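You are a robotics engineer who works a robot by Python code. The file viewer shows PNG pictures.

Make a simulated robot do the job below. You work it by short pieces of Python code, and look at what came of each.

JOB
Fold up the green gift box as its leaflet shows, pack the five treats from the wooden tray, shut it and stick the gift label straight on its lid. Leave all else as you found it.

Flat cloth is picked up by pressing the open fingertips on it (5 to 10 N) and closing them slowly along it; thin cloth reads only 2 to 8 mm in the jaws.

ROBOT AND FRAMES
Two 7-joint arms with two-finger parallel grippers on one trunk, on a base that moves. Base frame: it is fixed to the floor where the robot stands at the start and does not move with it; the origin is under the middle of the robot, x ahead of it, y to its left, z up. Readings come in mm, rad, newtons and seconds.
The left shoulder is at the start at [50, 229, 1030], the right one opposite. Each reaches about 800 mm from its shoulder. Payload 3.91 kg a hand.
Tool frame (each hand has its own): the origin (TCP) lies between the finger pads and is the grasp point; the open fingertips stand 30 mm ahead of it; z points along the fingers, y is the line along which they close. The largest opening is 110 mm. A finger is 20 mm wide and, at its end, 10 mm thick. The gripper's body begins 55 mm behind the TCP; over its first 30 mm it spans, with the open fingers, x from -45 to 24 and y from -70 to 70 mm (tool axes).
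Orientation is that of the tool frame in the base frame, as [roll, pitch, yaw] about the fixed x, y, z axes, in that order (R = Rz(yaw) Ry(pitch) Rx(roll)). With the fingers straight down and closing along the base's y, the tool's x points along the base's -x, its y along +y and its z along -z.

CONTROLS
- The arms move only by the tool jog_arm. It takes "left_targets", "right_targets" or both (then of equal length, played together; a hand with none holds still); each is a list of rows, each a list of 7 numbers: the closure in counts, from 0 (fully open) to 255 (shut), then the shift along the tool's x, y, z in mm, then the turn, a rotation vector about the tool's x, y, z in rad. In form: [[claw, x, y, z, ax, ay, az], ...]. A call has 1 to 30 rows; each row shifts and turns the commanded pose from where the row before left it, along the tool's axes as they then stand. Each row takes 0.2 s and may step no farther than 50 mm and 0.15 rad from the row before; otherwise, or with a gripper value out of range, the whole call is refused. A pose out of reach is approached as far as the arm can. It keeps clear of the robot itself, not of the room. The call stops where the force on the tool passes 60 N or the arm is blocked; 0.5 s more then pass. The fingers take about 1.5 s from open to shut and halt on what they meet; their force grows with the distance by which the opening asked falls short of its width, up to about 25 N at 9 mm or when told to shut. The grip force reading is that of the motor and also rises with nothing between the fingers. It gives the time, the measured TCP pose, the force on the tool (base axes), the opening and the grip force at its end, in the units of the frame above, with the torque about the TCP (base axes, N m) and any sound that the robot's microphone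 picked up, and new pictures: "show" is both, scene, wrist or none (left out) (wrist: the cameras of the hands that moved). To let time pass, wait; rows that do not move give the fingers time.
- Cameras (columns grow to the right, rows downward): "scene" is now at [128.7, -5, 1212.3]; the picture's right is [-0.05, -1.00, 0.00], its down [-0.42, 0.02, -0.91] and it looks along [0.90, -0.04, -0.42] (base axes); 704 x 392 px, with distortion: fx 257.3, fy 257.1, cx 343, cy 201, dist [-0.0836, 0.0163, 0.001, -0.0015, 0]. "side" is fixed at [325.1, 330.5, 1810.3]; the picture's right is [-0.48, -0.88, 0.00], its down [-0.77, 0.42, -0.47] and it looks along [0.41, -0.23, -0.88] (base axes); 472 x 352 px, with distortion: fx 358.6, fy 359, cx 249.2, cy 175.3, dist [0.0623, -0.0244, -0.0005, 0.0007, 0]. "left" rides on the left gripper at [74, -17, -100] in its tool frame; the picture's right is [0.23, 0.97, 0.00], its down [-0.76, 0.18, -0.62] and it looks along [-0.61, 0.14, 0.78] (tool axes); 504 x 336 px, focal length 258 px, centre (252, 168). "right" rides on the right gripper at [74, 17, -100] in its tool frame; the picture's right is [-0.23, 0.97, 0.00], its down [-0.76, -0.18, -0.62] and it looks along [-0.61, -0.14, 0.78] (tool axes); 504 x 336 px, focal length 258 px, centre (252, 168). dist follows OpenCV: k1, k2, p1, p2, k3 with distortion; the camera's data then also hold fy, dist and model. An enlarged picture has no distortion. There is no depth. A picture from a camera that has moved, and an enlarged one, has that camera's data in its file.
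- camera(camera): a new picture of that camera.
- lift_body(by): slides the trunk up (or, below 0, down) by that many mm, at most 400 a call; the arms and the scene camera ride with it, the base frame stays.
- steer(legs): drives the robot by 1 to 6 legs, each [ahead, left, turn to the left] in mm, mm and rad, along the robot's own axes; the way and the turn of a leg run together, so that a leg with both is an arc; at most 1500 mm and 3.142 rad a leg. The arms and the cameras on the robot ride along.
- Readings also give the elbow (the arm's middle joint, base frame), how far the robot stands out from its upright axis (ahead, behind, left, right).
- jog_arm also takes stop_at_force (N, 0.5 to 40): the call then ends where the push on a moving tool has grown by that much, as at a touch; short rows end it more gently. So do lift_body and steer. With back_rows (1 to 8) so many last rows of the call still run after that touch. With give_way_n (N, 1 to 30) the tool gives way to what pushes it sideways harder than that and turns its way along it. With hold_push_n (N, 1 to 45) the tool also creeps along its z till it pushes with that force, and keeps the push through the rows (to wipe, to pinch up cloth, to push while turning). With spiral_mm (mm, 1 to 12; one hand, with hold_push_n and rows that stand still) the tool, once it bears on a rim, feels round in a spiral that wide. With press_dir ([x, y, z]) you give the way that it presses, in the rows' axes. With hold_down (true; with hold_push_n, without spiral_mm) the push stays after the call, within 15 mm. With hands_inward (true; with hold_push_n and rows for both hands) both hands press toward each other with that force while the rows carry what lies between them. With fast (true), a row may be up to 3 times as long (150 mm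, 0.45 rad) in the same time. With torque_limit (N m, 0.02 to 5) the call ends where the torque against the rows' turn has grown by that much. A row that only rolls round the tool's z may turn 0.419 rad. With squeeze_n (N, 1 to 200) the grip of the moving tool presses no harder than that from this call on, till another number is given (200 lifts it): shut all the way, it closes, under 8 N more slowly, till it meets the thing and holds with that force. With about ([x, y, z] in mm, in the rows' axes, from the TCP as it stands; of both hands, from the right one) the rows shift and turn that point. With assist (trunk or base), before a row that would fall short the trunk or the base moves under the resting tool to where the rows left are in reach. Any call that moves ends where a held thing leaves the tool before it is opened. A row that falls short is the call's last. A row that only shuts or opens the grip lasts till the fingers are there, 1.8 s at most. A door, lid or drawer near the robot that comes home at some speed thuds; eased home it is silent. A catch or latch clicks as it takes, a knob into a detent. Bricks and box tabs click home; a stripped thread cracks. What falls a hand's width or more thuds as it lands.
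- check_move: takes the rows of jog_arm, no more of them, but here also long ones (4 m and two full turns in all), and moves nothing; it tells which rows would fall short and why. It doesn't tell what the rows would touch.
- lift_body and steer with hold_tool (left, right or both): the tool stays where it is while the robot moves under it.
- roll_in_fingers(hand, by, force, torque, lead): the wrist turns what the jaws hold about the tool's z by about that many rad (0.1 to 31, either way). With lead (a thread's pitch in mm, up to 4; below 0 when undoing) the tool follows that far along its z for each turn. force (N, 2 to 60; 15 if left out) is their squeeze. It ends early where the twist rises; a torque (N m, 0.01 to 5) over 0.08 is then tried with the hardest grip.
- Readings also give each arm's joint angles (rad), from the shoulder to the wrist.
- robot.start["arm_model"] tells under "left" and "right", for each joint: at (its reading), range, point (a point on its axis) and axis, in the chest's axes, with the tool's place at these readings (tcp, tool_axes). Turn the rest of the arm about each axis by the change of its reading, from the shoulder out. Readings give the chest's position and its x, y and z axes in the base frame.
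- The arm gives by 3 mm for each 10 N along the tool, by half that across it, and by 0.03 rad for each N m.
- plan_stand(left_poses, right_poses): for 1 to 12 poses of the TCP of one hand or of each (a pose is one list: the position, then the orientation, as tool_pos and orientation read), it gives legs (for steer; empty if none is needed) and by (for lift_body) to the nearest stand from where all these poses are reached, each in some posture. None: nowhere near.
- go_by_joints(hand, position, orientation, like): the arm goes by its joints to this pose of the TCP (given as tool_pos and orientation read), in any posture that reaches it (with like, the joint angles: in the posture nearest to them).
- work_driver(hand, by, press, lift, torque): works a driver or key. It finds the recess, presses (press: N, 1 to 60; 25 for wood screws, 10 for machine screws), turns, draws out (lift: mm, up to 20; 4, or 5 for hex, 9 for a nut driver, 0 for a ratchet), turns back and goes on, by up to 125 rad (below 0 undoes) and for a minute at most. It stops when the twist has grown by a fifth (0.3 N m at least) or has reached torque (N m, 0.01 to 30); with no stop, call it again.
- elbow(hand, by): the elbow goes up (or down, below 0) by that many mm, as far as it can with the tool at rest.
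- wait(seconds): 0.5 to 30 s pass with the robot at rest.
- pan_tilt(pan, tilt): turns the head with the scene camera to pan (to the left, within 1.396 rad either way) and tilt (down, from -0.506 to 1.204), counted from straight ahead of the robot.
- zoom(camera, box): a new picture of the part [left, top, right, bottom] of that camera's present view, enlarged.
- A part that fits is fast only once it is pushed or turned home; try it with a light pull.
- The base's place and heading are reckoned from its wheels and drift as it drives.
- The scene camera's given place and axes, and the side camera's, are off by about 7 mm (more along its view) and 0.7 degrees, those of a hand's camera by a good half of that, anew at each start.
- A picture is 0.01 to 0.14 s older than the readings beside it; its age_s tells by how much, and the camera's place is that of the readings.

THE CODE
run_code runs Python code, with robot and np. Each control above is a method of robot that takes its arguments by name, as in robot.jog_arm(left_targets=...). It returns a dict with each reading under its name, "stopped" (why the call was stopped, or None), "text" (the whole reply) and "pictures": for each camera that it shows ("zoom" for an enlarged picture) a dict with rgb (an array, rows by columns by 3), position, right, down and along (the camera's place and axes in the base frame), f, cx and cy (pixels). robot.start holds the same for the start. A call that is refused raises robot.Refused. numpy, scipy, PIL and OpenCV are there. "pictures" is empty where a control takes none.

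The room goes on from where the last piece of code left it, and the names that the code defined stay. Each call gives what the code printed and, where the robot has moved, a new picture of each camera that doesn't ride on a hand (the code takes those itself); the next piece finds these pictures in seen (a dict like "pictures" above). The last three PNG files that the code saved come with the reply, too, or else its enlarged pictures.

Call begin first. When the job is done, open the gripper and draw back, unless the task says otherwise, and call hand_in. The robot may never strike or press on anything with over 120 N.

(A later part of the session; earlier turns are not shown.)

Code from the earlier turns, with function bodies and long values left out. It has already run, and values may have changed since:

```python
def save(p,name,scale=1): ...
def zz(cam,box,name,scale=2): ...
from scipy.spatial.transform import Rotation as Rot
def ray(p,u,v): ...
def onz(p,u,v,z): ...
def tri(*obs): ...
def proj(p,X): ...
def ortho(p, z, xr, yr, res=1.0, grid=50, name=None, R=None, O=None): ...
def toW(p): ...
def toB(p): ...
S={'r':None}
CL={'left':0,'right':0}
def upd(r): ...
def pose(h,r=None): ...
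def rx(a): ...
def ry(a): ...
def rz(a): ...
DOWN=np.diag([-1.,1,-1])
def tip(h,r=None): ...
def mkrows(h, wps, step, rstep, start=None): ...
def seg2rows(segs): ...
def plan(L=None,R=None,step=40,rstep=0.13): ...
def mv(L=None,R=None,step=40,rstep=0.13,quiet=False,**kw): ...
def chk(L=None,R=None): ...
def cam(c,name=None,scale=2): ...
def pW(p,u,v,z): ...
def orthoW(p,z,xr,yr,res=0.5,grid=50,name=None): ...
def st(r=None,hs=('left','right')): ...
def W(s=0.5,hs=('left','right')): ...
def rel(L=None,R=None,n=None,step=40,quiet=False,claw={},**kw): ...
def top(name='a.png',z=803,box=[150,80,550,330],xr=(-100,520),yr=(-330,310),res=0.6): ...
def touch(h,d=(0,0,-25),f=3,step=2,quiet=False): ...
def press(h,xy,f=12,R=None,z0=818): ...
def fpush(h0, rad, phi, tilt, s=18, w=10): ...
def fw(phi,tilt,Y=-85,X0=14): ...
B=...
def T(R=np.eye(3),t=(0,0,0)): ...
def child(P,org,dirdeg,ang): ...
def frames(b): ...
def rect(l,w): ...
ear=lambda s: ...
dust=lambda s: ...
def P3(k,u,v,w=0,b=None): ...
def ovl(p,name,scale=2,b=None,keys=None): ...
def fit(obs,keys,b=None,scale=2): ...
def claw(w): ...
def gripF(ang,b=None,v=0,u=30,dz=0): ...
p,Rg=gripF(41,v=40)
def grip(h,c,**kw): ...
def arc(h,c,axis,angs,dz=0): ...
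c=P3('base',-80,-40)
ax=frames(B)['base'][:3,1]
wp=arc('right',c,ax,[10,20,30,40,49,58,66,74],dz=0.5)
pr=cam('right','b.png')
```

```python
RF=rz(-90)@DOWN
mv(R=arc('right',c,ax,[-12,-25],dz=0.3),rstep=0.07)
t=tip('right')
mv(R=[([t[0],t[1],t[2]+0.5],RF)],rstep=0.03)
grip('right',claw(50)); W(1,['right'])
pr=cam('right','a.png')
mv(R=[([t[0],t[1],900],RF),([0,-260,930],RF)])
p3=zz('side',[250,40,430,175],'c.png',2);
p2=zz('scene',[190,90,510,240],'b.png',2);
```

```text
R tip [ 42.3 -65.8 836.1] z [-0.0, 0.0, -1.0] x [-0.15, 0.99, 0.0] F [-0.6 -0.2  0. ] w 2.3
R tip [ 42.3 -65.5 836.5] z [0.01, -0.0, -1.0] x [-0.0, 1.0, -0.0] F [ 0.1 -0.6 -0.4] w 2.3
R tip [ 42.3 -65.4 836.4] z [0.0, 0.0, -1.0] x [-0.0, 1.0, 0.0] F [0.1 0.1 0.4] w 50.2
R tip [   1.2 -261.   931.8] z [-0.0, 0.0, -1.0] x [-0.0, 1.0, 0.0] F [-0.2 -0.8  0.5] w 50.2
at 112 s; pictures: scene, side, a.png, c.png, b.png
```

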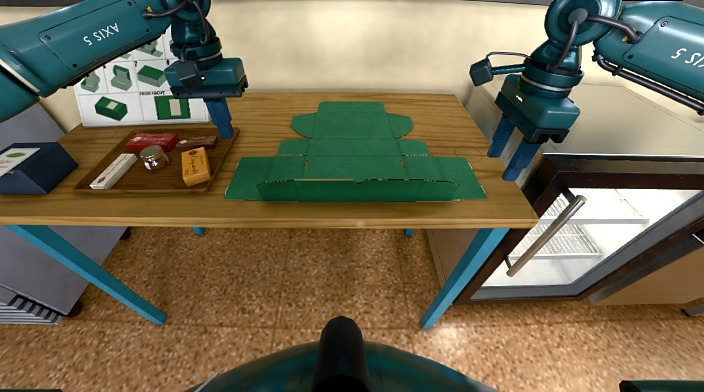

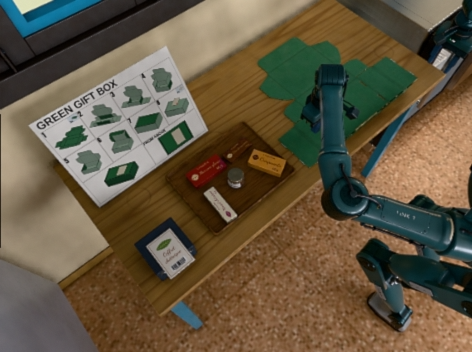

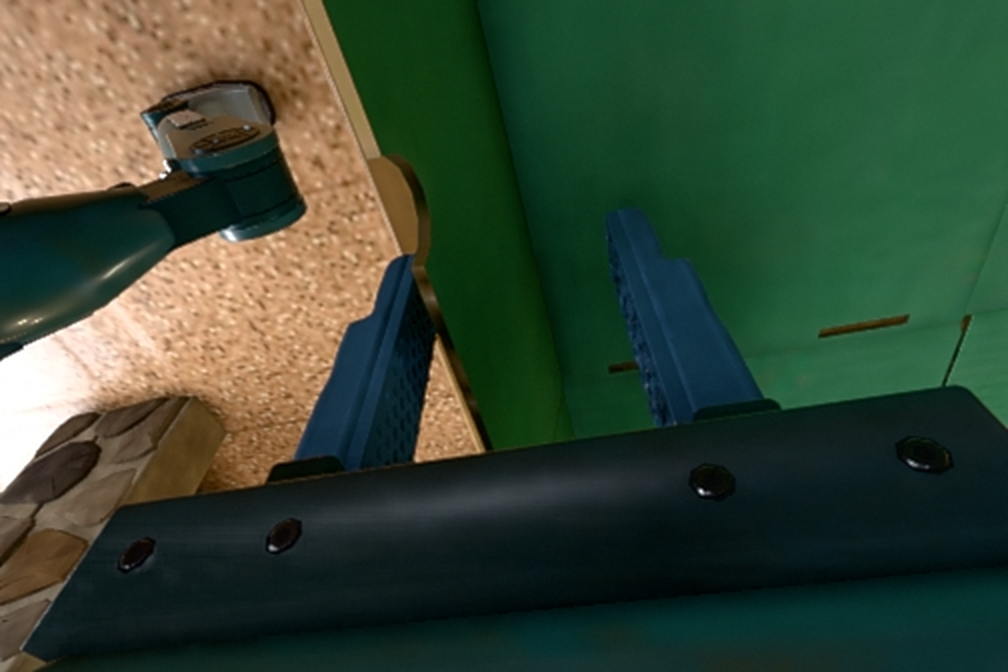

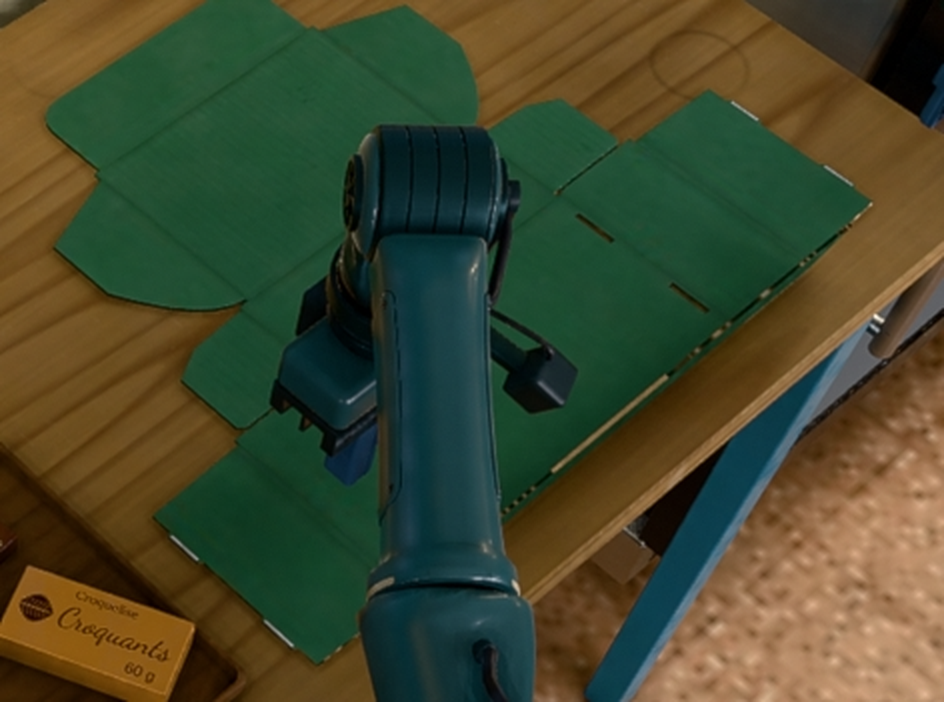

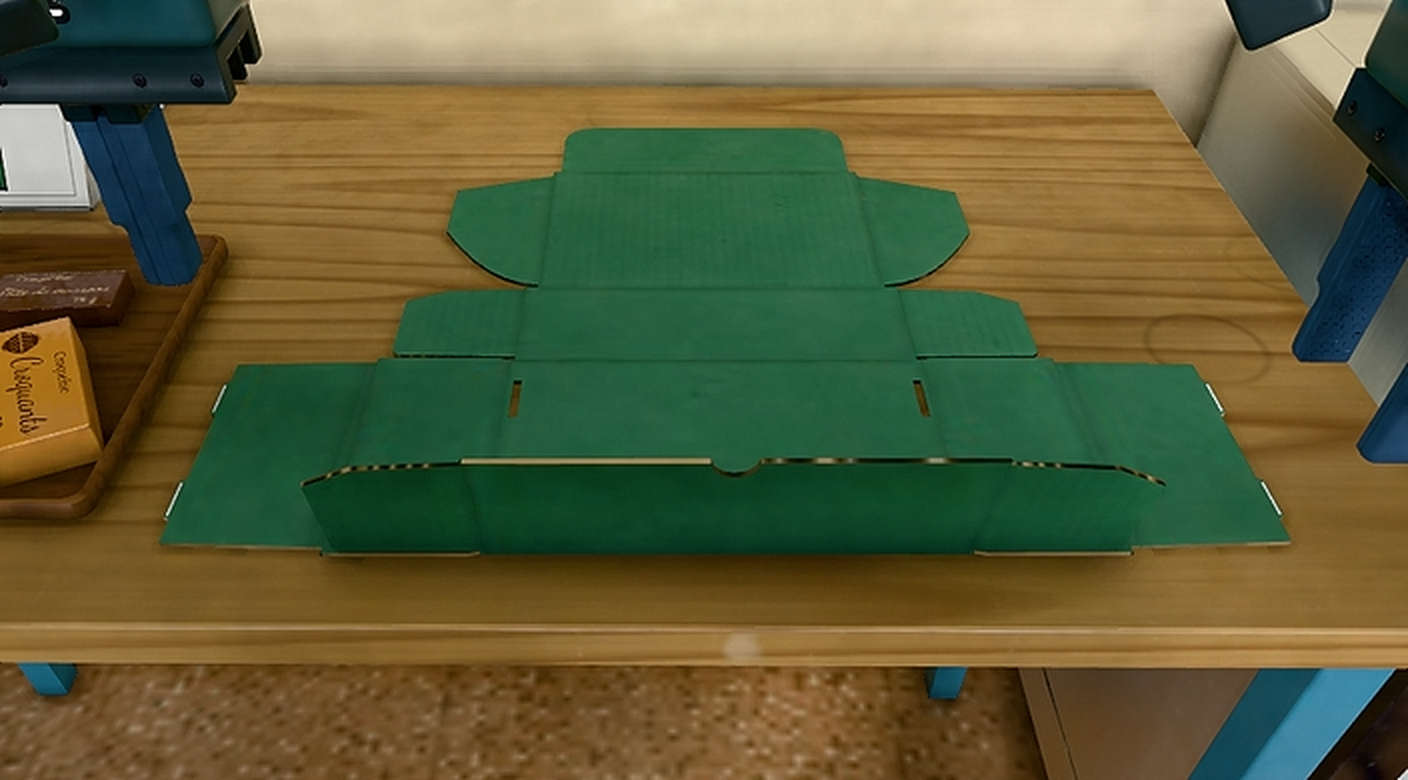

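```python
B.update(fit([(p2,'iL',(76,75),(161,544)),(p2,'iL',(76,-75),(238,365)),(p2,'iR',(76,-75),(1290,542)),(p2,'iR',(76,75),(1194,365)),(p2,'F',(78,-119),(462,461)),(p2,'F',(78,119),(1012,461)),(p2,'FL',(75,59),(302,484)),(p2,'FR',(75,-59),(1165,483))],['x','y','yaw','F']))
ovl(pr,'a.png')
r=robot.pan_tilt(pan=0,tilt=0.1); pc=r['pictures']['scene']; save(pc,'b.png',2)
robot.pan_tilt(pan=0,tilt=0.8)
p0s=robot.start['pictures']['scene']; save(p0s,'c.png',2)
```

```text
{'x': 126.8, 'y': -24.8, 'yaw': 0.3, 'F': 76.2} res mm [-0.5  0.4  2.6  0.4  1.5  0.5 -2.1 -0.4  0.  -0.1 -1.3 -0.5  0.1  0.7 -0.4  0.5]
at 115 s; pictures: scene, side, a.png, b.png, c.png
```

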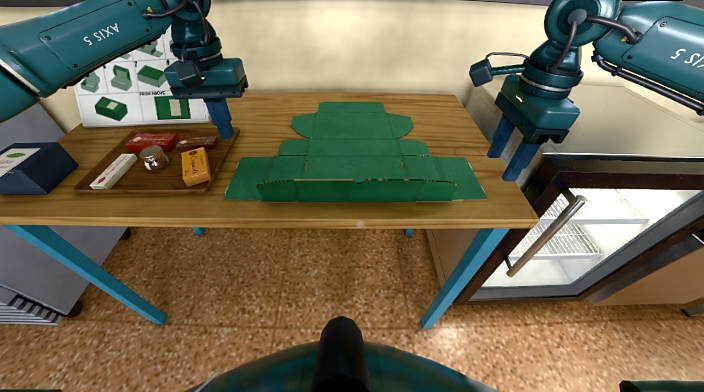

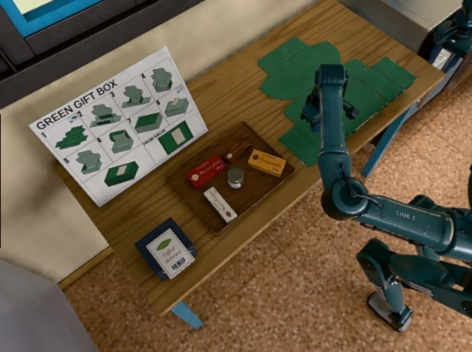

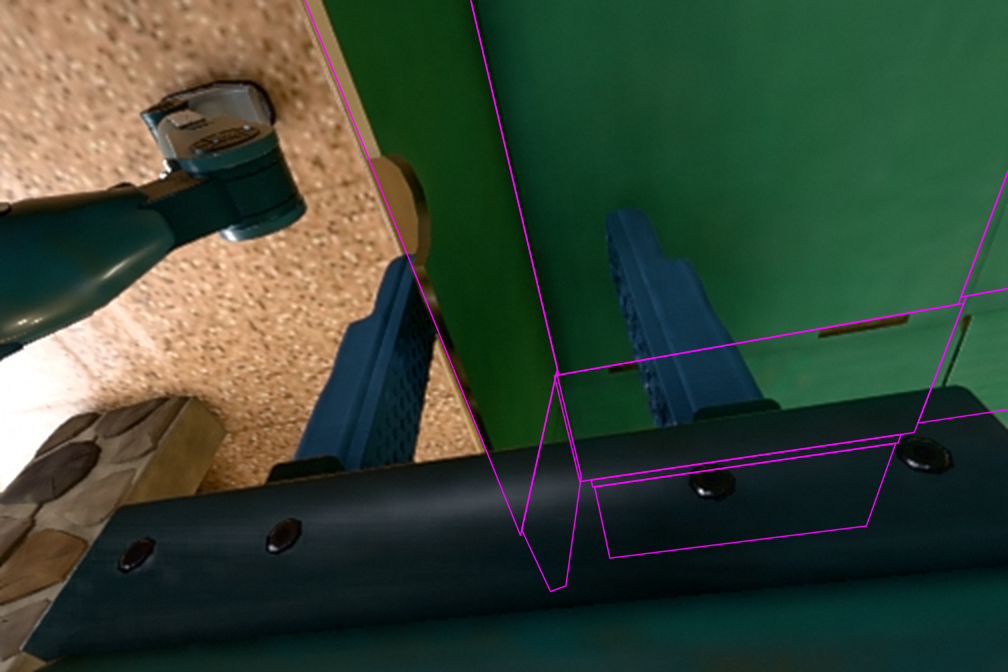

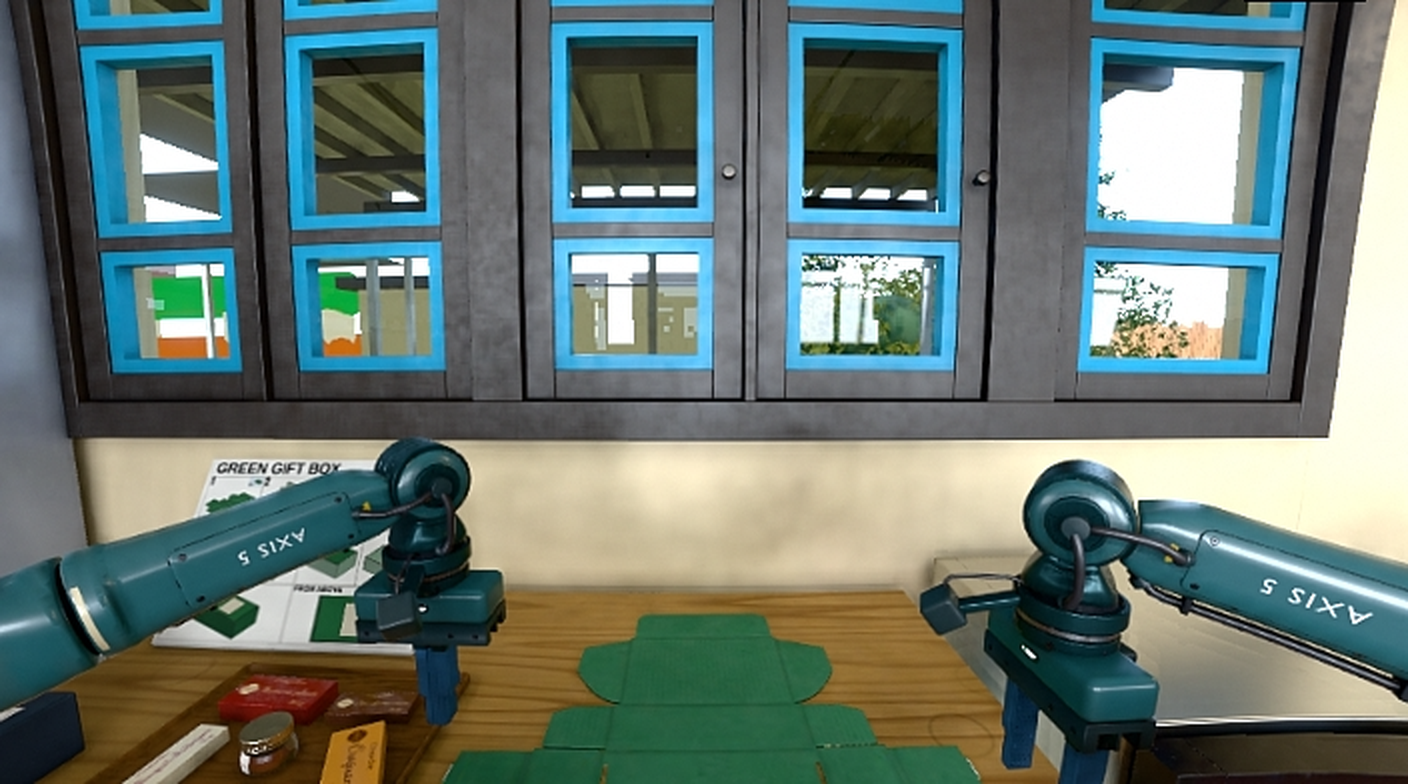

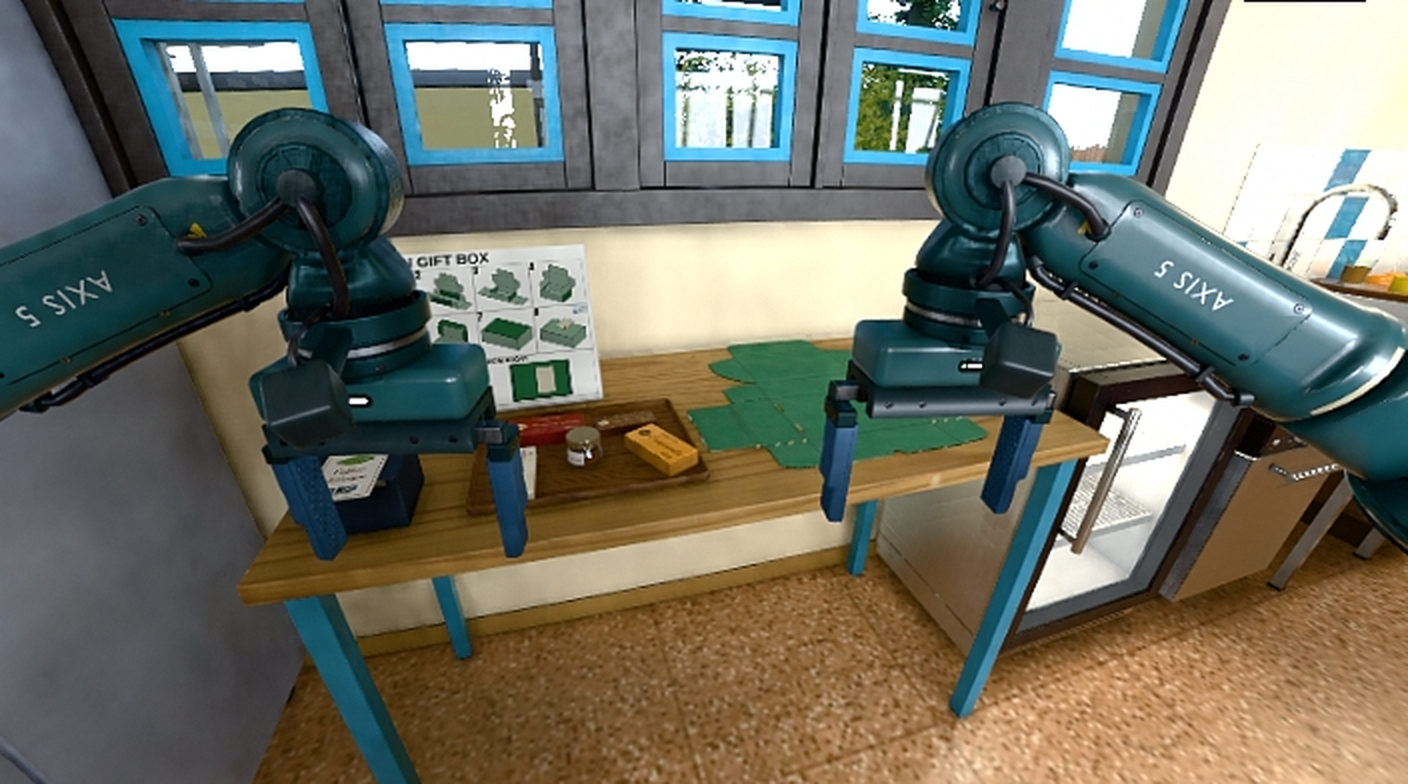

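```python
mv(L=[([40,330,980],DOWN)],R=[([38,-65,905],RF,claw(60))],quiet=True)
mv(R=[([42,-65,835],RF)],step=10,stop_at_force=5)
grip('right',255); W(0.5,['right'])
def hand_for(x,y,yaw,z=835.7,loc=(-84.5,-40)):
    Q=rz(yaw); p=Q@np.array([loc[0],loc[1],0])+[x,y,z]; return (p,Q@RF)
wps=[hand_for(*a) for a in [(122,-25,-12),(116,-24,-24),(110,-20,-36),(105,-10,-50),(100,5,-64),(95,18,-78),(92,22,-90)]]
chk(R=wps+[])
```

```text
R tip [ 42.2 -64.4 834. ] z [0.0, -0.0, -1.0] x [-0.0, 1.0, -0.0] F [-0.1 -0.2 -0.2] w 60.0
R tip [ 42.2 -64.3 833.9] z [0.01, 0.0, -1.0] x [-0.0, 1.0, -0.0] F [0.6 1.  0.3] w 2.6
every row is in reach
at 123 s; pictures: scene, side
```

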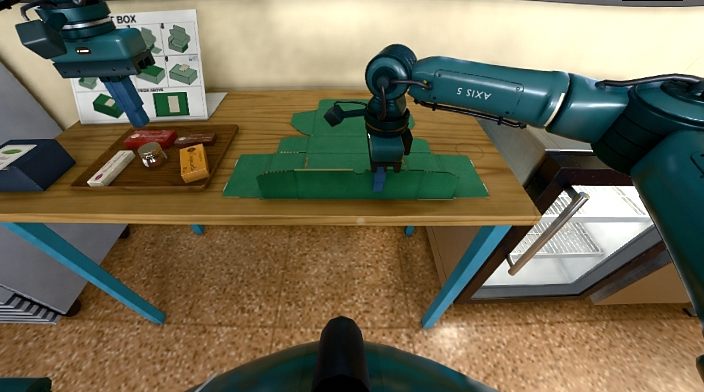

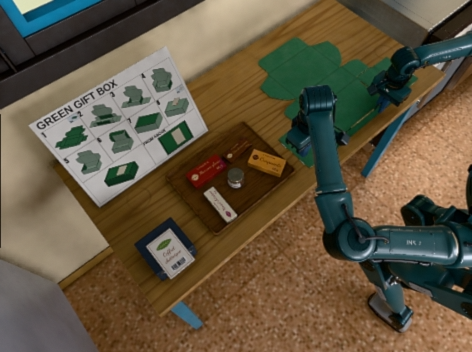

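```python
wps=[hand_for(*a,z=835.2) for a in [(122,-25,-12),(116,-24,-24),(110,-20,-36),(105,-10,-50),(100,5,-64),(95,18,-78),(92,22,-90)]]
mv(R=wps[:3],rstep=0.05,step=15)
p1=cam('scene','a.png')
mv(R=wps[3:],rstep=0.05,step=15)
p2=zz('scene',[190,90,560,330],'b.png',2)
B.update(x=92,y=22,yaw=-90,F=90); ovl(p2,'b.png')
```

```text
R tip [ 17.   -3.1 834.6] z [-0.0, -0.0, -1.0] x [0.59, 0.81, -0.0] F [-0.1 -0.2 -0.6] w 2.6
R tip [ 51.5 106.  835.8] z [-0.0, -0.0, -1.0] x [1.0, 0.0, -0.0] F [-0.3  0.5 -0.3] w 2.6
at 130 s; pictures: scene, side, a.png, b.png
```

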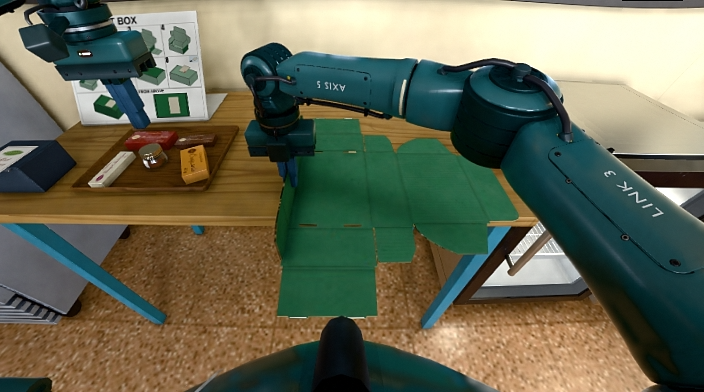

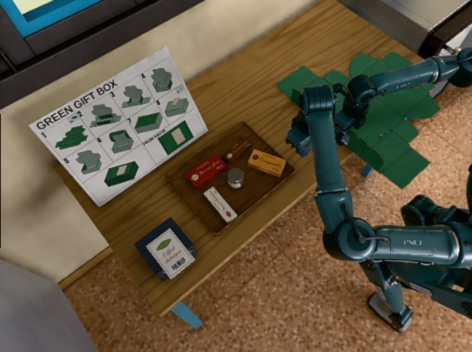

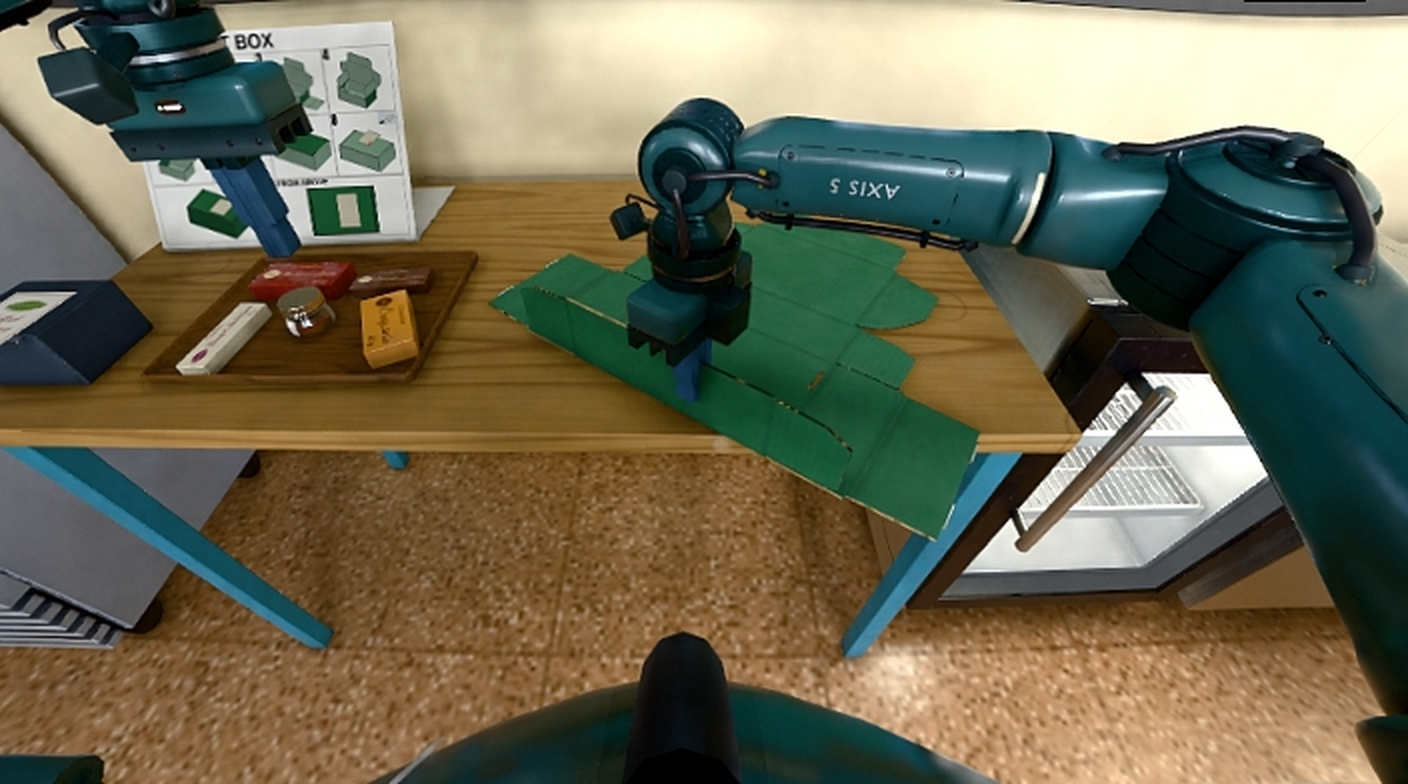

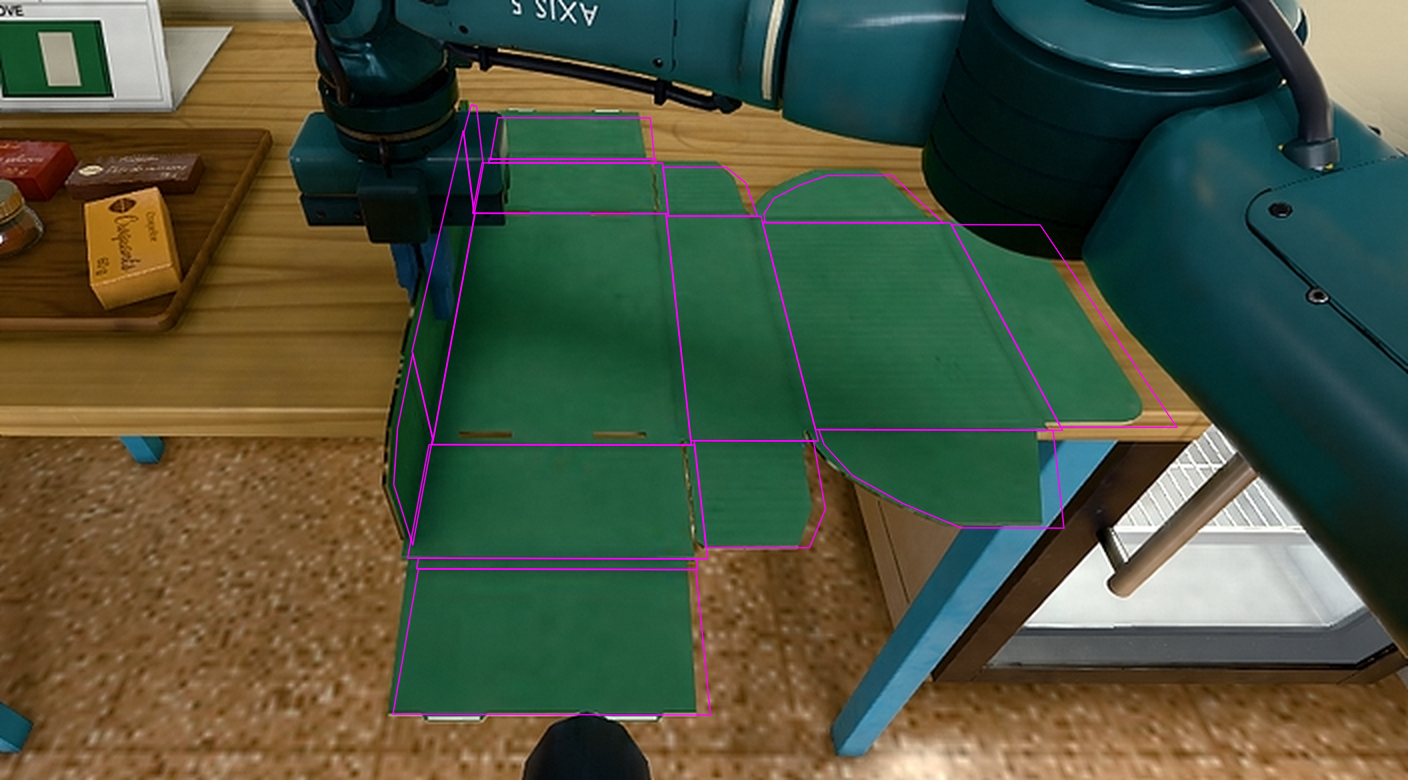

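```python
c=np.array([51,104,803.]); wp=arc('right',c,[1,0,0],[10,20,30,37,44])
chk(R=wp); print(toW(S['r']['right_elbow']))
mv(R=wp,rstep=0.06); W(1,['right']); print(toW(S['r']['right_elbow']),S['r']['right_torque'])
p1=zz('scene',[190,90,560,330],'a.png',2)
mv(R=arc('right',c,[1,0,0],[-15,-30,-44]),rstep=0.08)
grip('right',claw(50)); W(1,['right'])
pr=cam('right','b.png')
t=tip('right'); mv(R=[([t[0],t[1],910],),([0,-150,930],rz(-120)@DOWN)])
p2=zz('scene',[190,90,560,330],'c.png',2)
```

```text
every row is in reach
[ -90.6 -156.5 1062. ]
R tip [ 52.5  81.3 828.2] z [-0.0, 0.69, -0.73] x [1.0, 0.0, 0.0] F [ 0.4 -0.8  1.8] w 2.6
R tip [ 52.5  81.2 828.3] z [-0.0, 0.69, -0.73] x [1.0, 0.0, 0.0] F [0.2 0.4 2.3] w 2.6
[-105.5 -325.7  974.1] [-0.19, -0.03, -0.01]
R tip [ 52.2 106.  838.1] z [0.0, -0.0, -1.0] x [1.0, -0.0, 0.0] F [-0.3  0.4 -0.7] w 2.6
R tip [ 52.3 105.8 838. ] z [0.0, -0.0, -1.0] x [1.0, -0.0, 0.0] F [0.3 0.1 0.3] w 50.1
R tip [   0.2 -148.8  930.7] z [-0.0, 0.0, -1.0] x [0.5, 0.87, -0.0] F [1.3 0.2 0.5] w 50.1
at 142 s; pictures: scene, side, a.png, b.png, c.png
```

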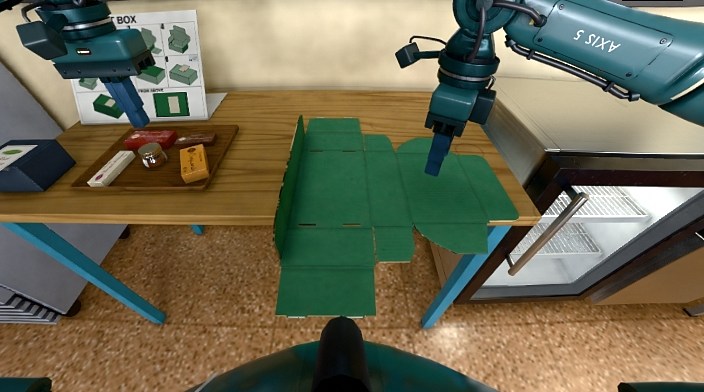

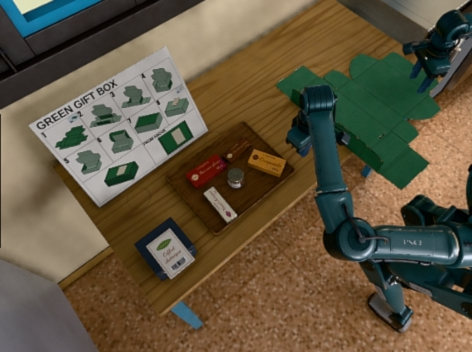

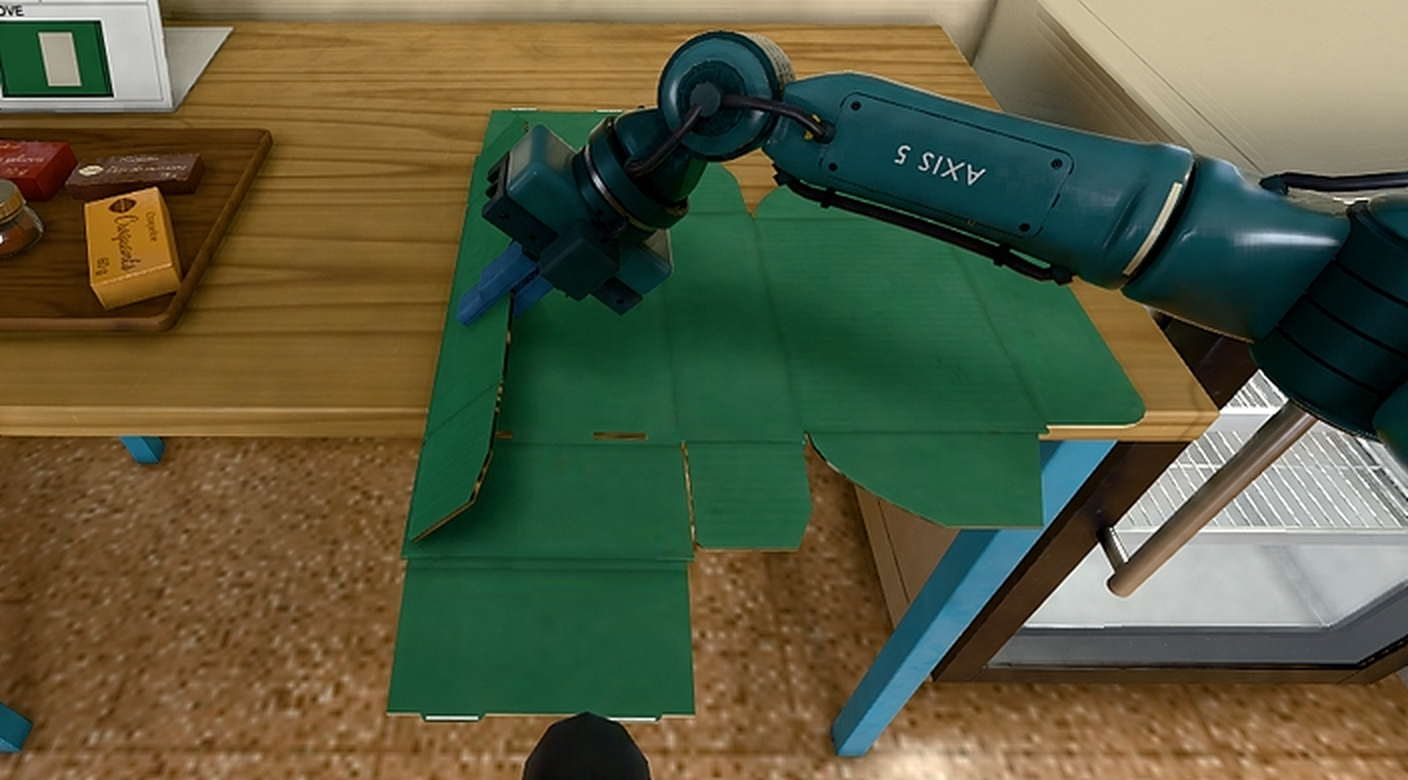

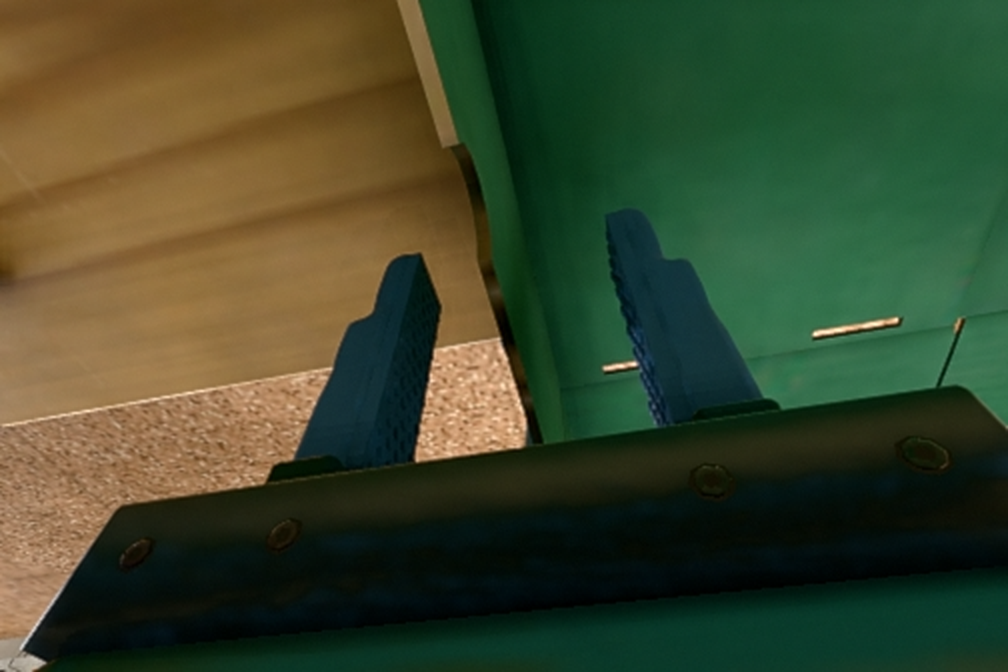

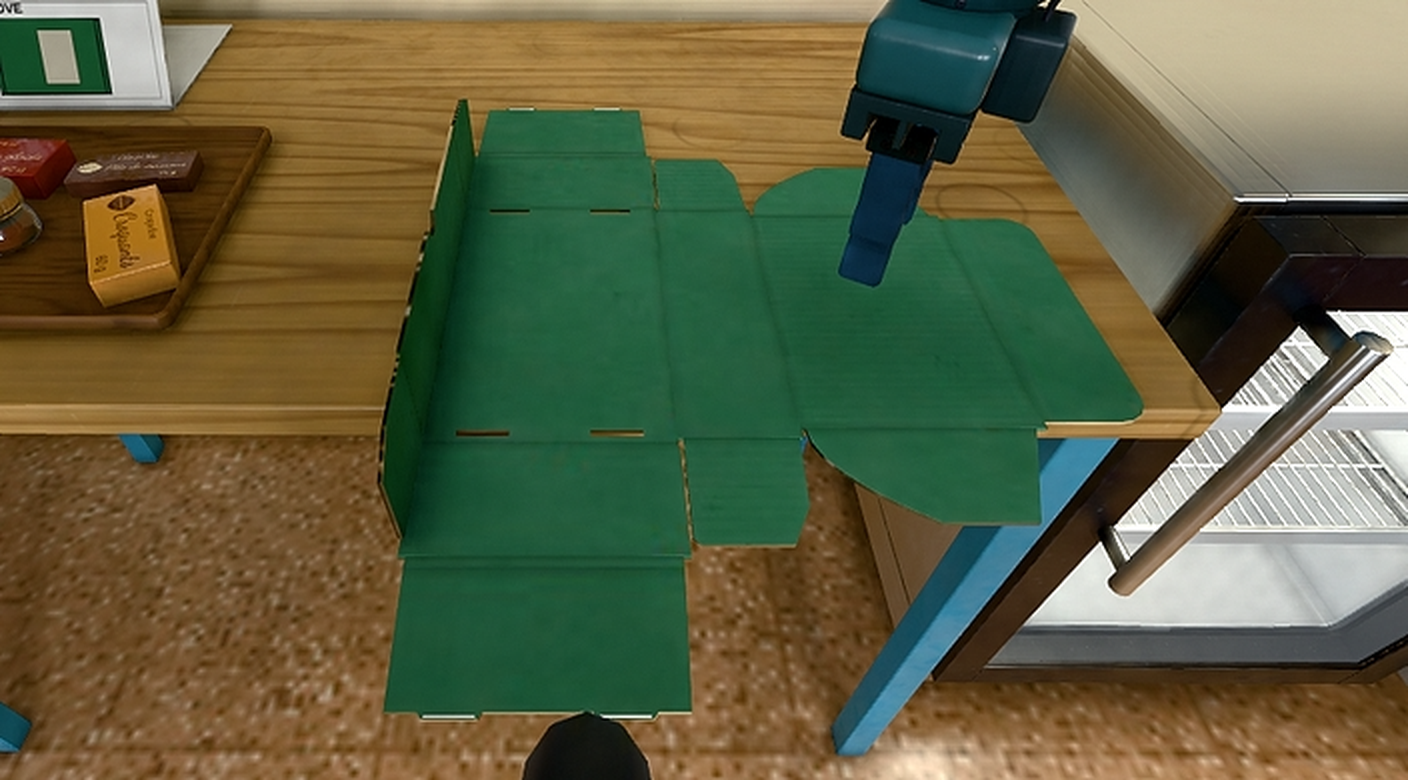

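```python
B.update(fit([(p2,'iL',(76,75),(487,111)),(p2,'iL',(76,-75),(639,111)),(p2,'oR',(78.5,-82),(398,555)),(p2,'oR',(78.5,82),(692,556)),(p2,'lid',(155,-110),(1045,429)),(p2,'FL',(75,59),(462,100)),(p2,'BR',(75,2),(694,545))],['x','y','yaw','F']))
mv(L=[([120,330,980],DOWN)],R=[([60,-150,930],)],quiet=True)
r=upd(robot.steer(legs=[[-140,0,0]])); st(); print(toW(r['chest position']))
def gripE(ang,u=40,v=28,g=35,back=0,b=None):
    bb=dict(b or B); bb['Bk']=ang; M=frames(bb)['Bk']
    eu=M[:3,0]; ev=-M[:3,1]; g=np.radians(g)
    z=-(eu*np.sin(g)+ev*np.cos(g)); x=eu*np.cos(g)-ev*np.sin(g)
    p=(M@np.array([u,-119-v,0,1.]))[:3]-z*back
    return p,np.c_[x,np.cross(z,x),z]
print(gripE(0)[0],gripE(0)[1].round(2).tolist())
print(r['right_joint angles'])
chk(R=[([-140,-230,900],rz(-120)@DOWN),gripE(0,back=75),gripE(0)]+[gripE(a) for a in (45,90,135)])
```

```text
{'x': 93.3, 'y': 30.7, 'yaw': -89.8, 'F': 87.8} res mm [ 0.2  3.7  1.   3.6 -3.3 -0.7  0.4 -1.4  2.8 -3.5  0.1  2.1 -1.4 -1.6]
L tip [-19.7 331.6 980.3] z [0.0, -0.0, -1.0] x [-1.0, -0.0, -0.0] F [0.4 0.4 0. ] w 0.2
R tip [ -78.  -150.8  929.2] z [-0.0, 0.0, -1.0] x [0.5, 0.87, -0.0] F [-0.2 -0.4 -0.4] w 50.1
[-581.     0.8 1028.4]
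[-53.2 -89.8 801.5] [[0.58, 0.0, 0.82], [-0.82, -0.0, 0.58], [0.0, -1.0, -0.0]]
[1.789, 0.571, -1.513, 1.485, -1.395, 1.763, -0.106]
every row is in reach
at 145 s; pictures: scene, side
```

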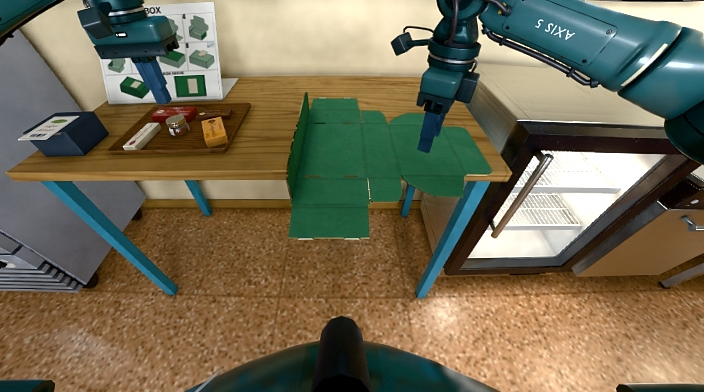

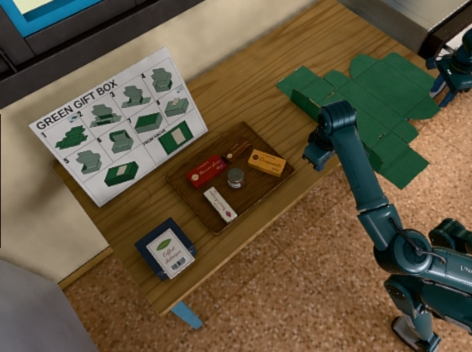

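```python
B.update(y=27,F=89)
p,Rg=gripE(0,back=100)
mv(R=[([-150,-190,930],rz(-120)@DOWN,claw(30)),(p+[0,0,70],Rg),(p,Rg)])
print(S['r']['right_joint angles'],toW(S['r']['right_elbow']))
pr=cam('right'); ovl(pr,'a.png')
p2=zz('scene',[230,80,550,280],'b.png',2); ovl(p2,'b.png')
```

```text
R tip [-134.1 -151.2  802.8] z [0.82, 0.58, -0.0] x [0.58, -0.82, 0.0] F [-0.1 -0.2  0.1] w 29.9
[0.159, 1.138, -0.88, 2.173, -1.407, -0.408, 0.675] [-495.2 -500.9  892.9]
at 151 s; pictures: scene, side, a.png, b.png
```

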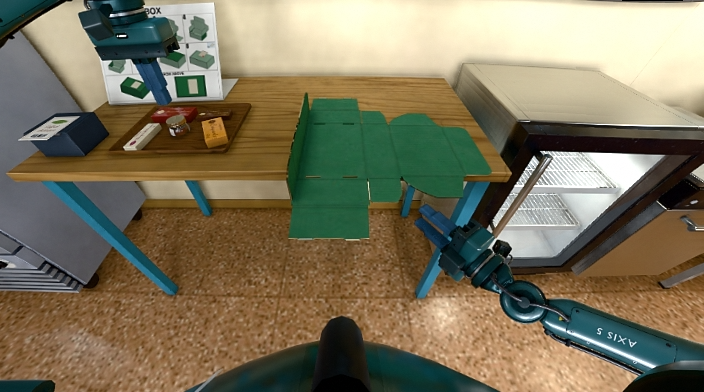

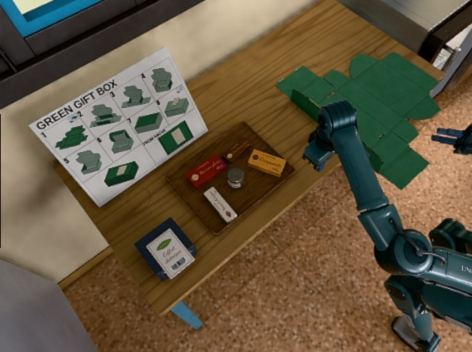

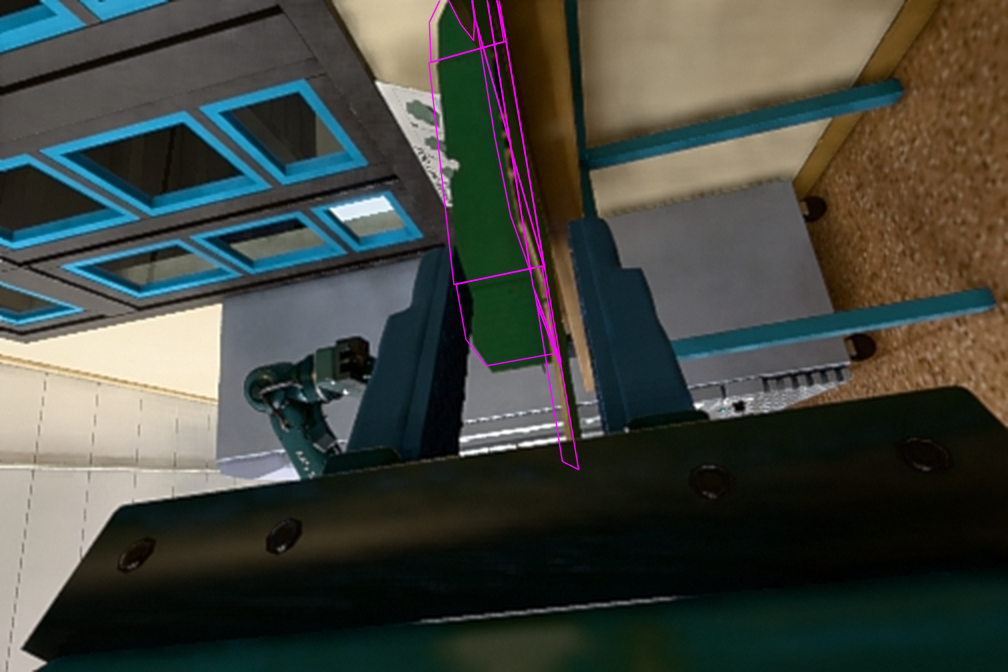

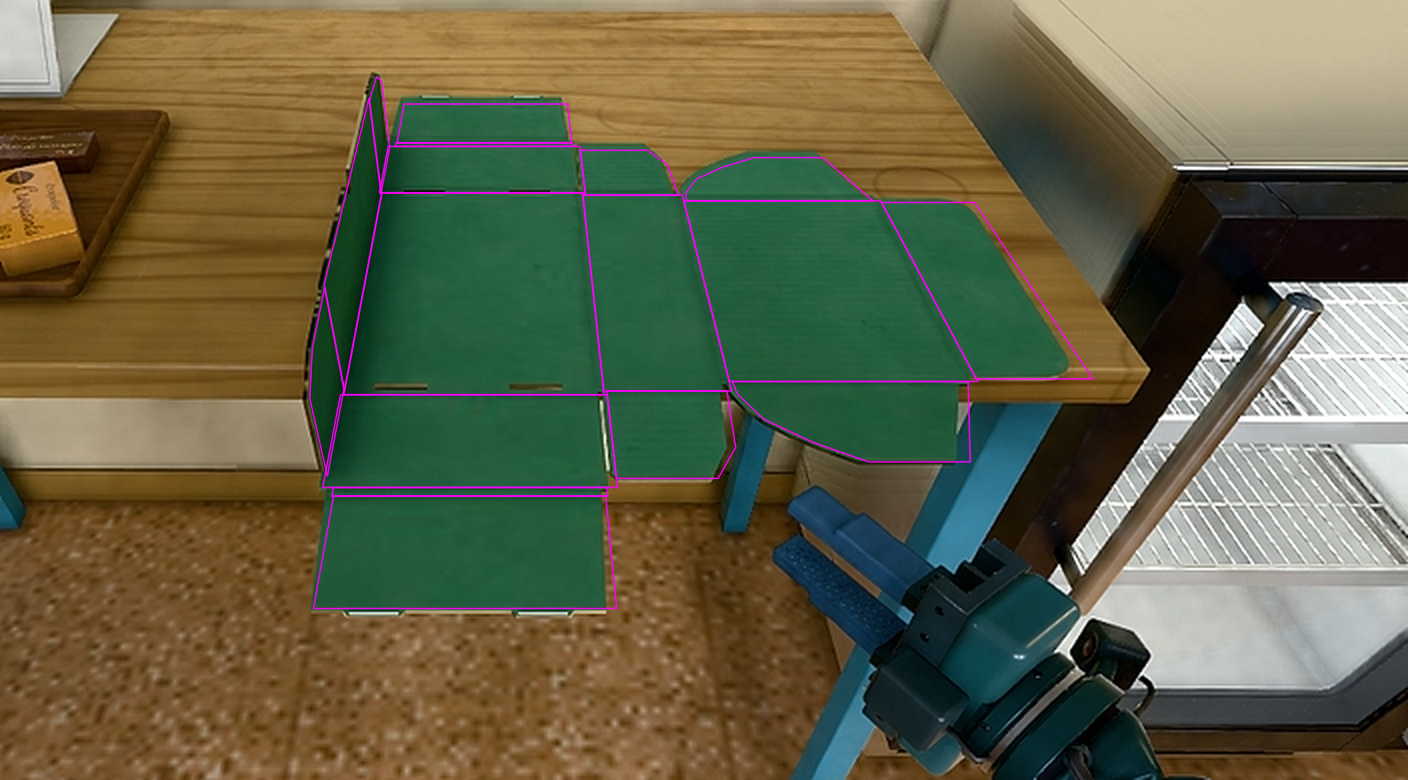

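```python
mv(R=[gripE(0,u=38,v=24)],step=8,stop_at_force=4)
grip('right',255); W(0.5,['right'])
p2=zz('scene',[270,110,480,250],'b.png',2); ovl(p2,'b.png')
```

```text
R tip [-50.  -89.9 800.1] z [0.82, 0.58, -0.0] x [0.58, -0.82, 0.0] F [-0.3 -0.4  0.3] w 29.9
R tip [-49.4 -92.1 801.3] z [0.82, 0.58, 0.0] x [0.58, -0.82, 0.0] F [-1.3 -0.2  2.5] w 2.5
at 157 s; pictures: scene, side, b.png
```

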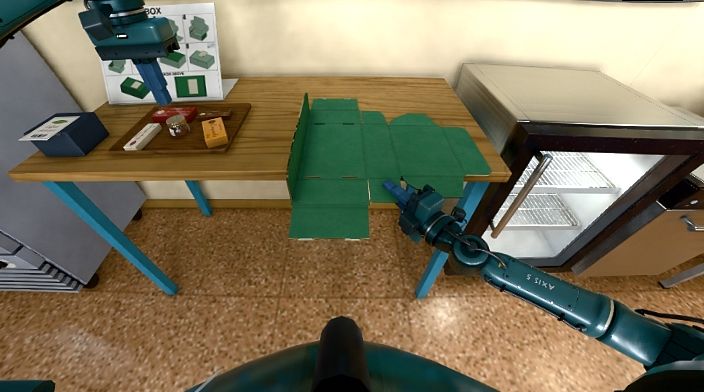

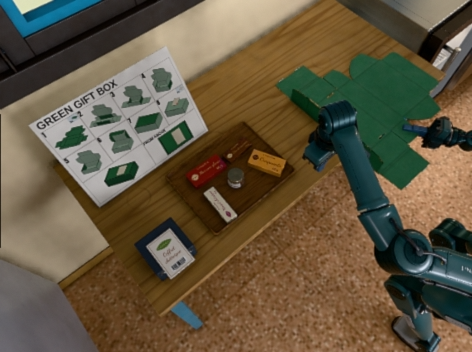

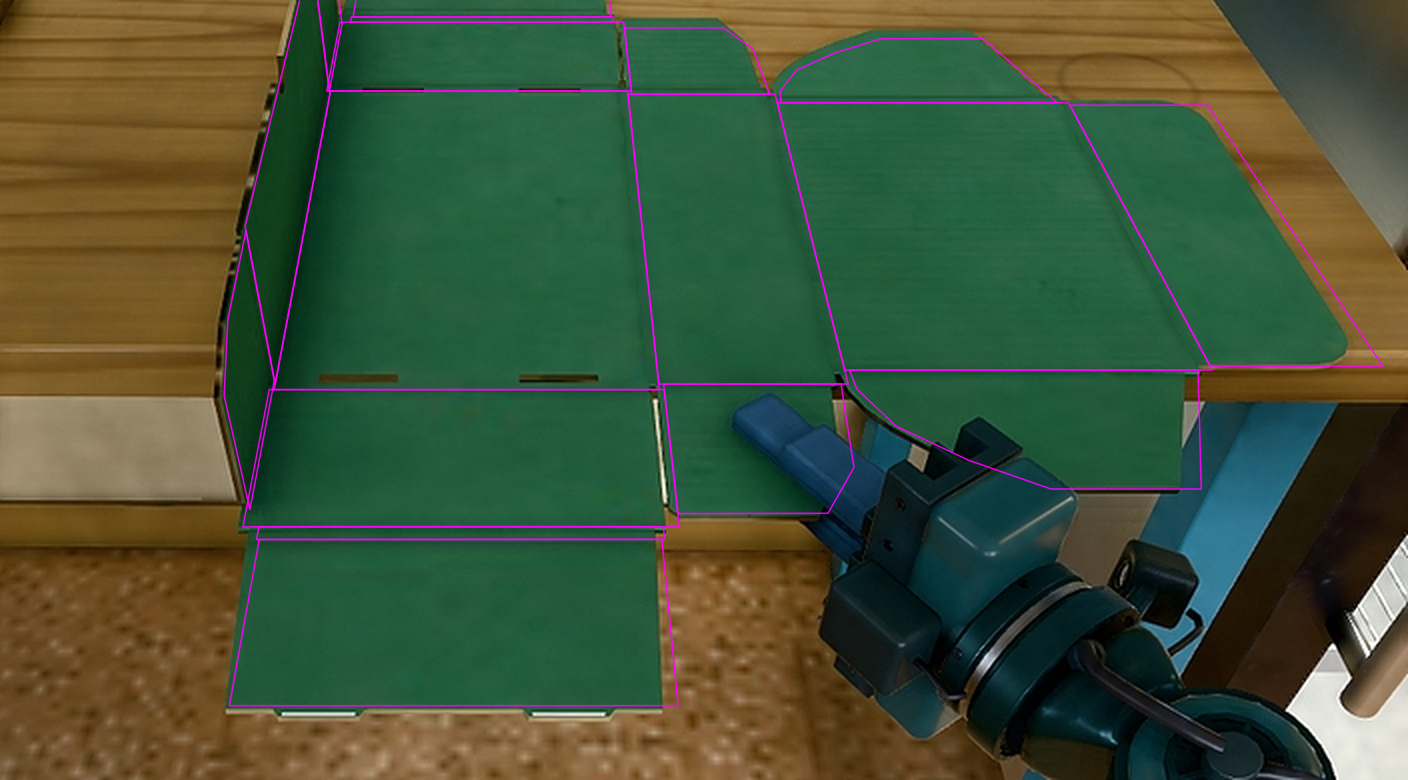

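```python
cB=np.array([0,-52,802.5])
wpB=arc('right',cB,[-1,0,0],list(range(5,141,5)))
for i in (2,5,8):
    mv(R=wpB[i-2:i+1],rstep=0.05,quiet=True); st(None,['right']); print(S['r']['right_torque'])
p1=zz('scene',[220,20,540,260],'a.png',2)
```

```text
R tip [-49.3 -89.6 810.1] z [0.82, 0.56, -0.14] x [0.58, -0.79, 0.2] F [-0.8  1.   0.8] w 2.5
[0.31, 0.03, 0.01]
R tip [-49.3 -87.8 822.1] z [0.82, 0.5, -0.29] x [0.58, -0.71, 0.41] F [-0.1 -0.3  1.9] w 2.7
[0.45, 0.09, -0.01]
R tip [-49.2 -80.9 830.3] z [0.82, 0.41, -0.41] x [0.58, -0.58, 0.58] F [ 0.4 -0.2  1.5] w 2.3
[0.31, 0.06, -0.02]
at 162 s; pictures: scene, side, a.png
```

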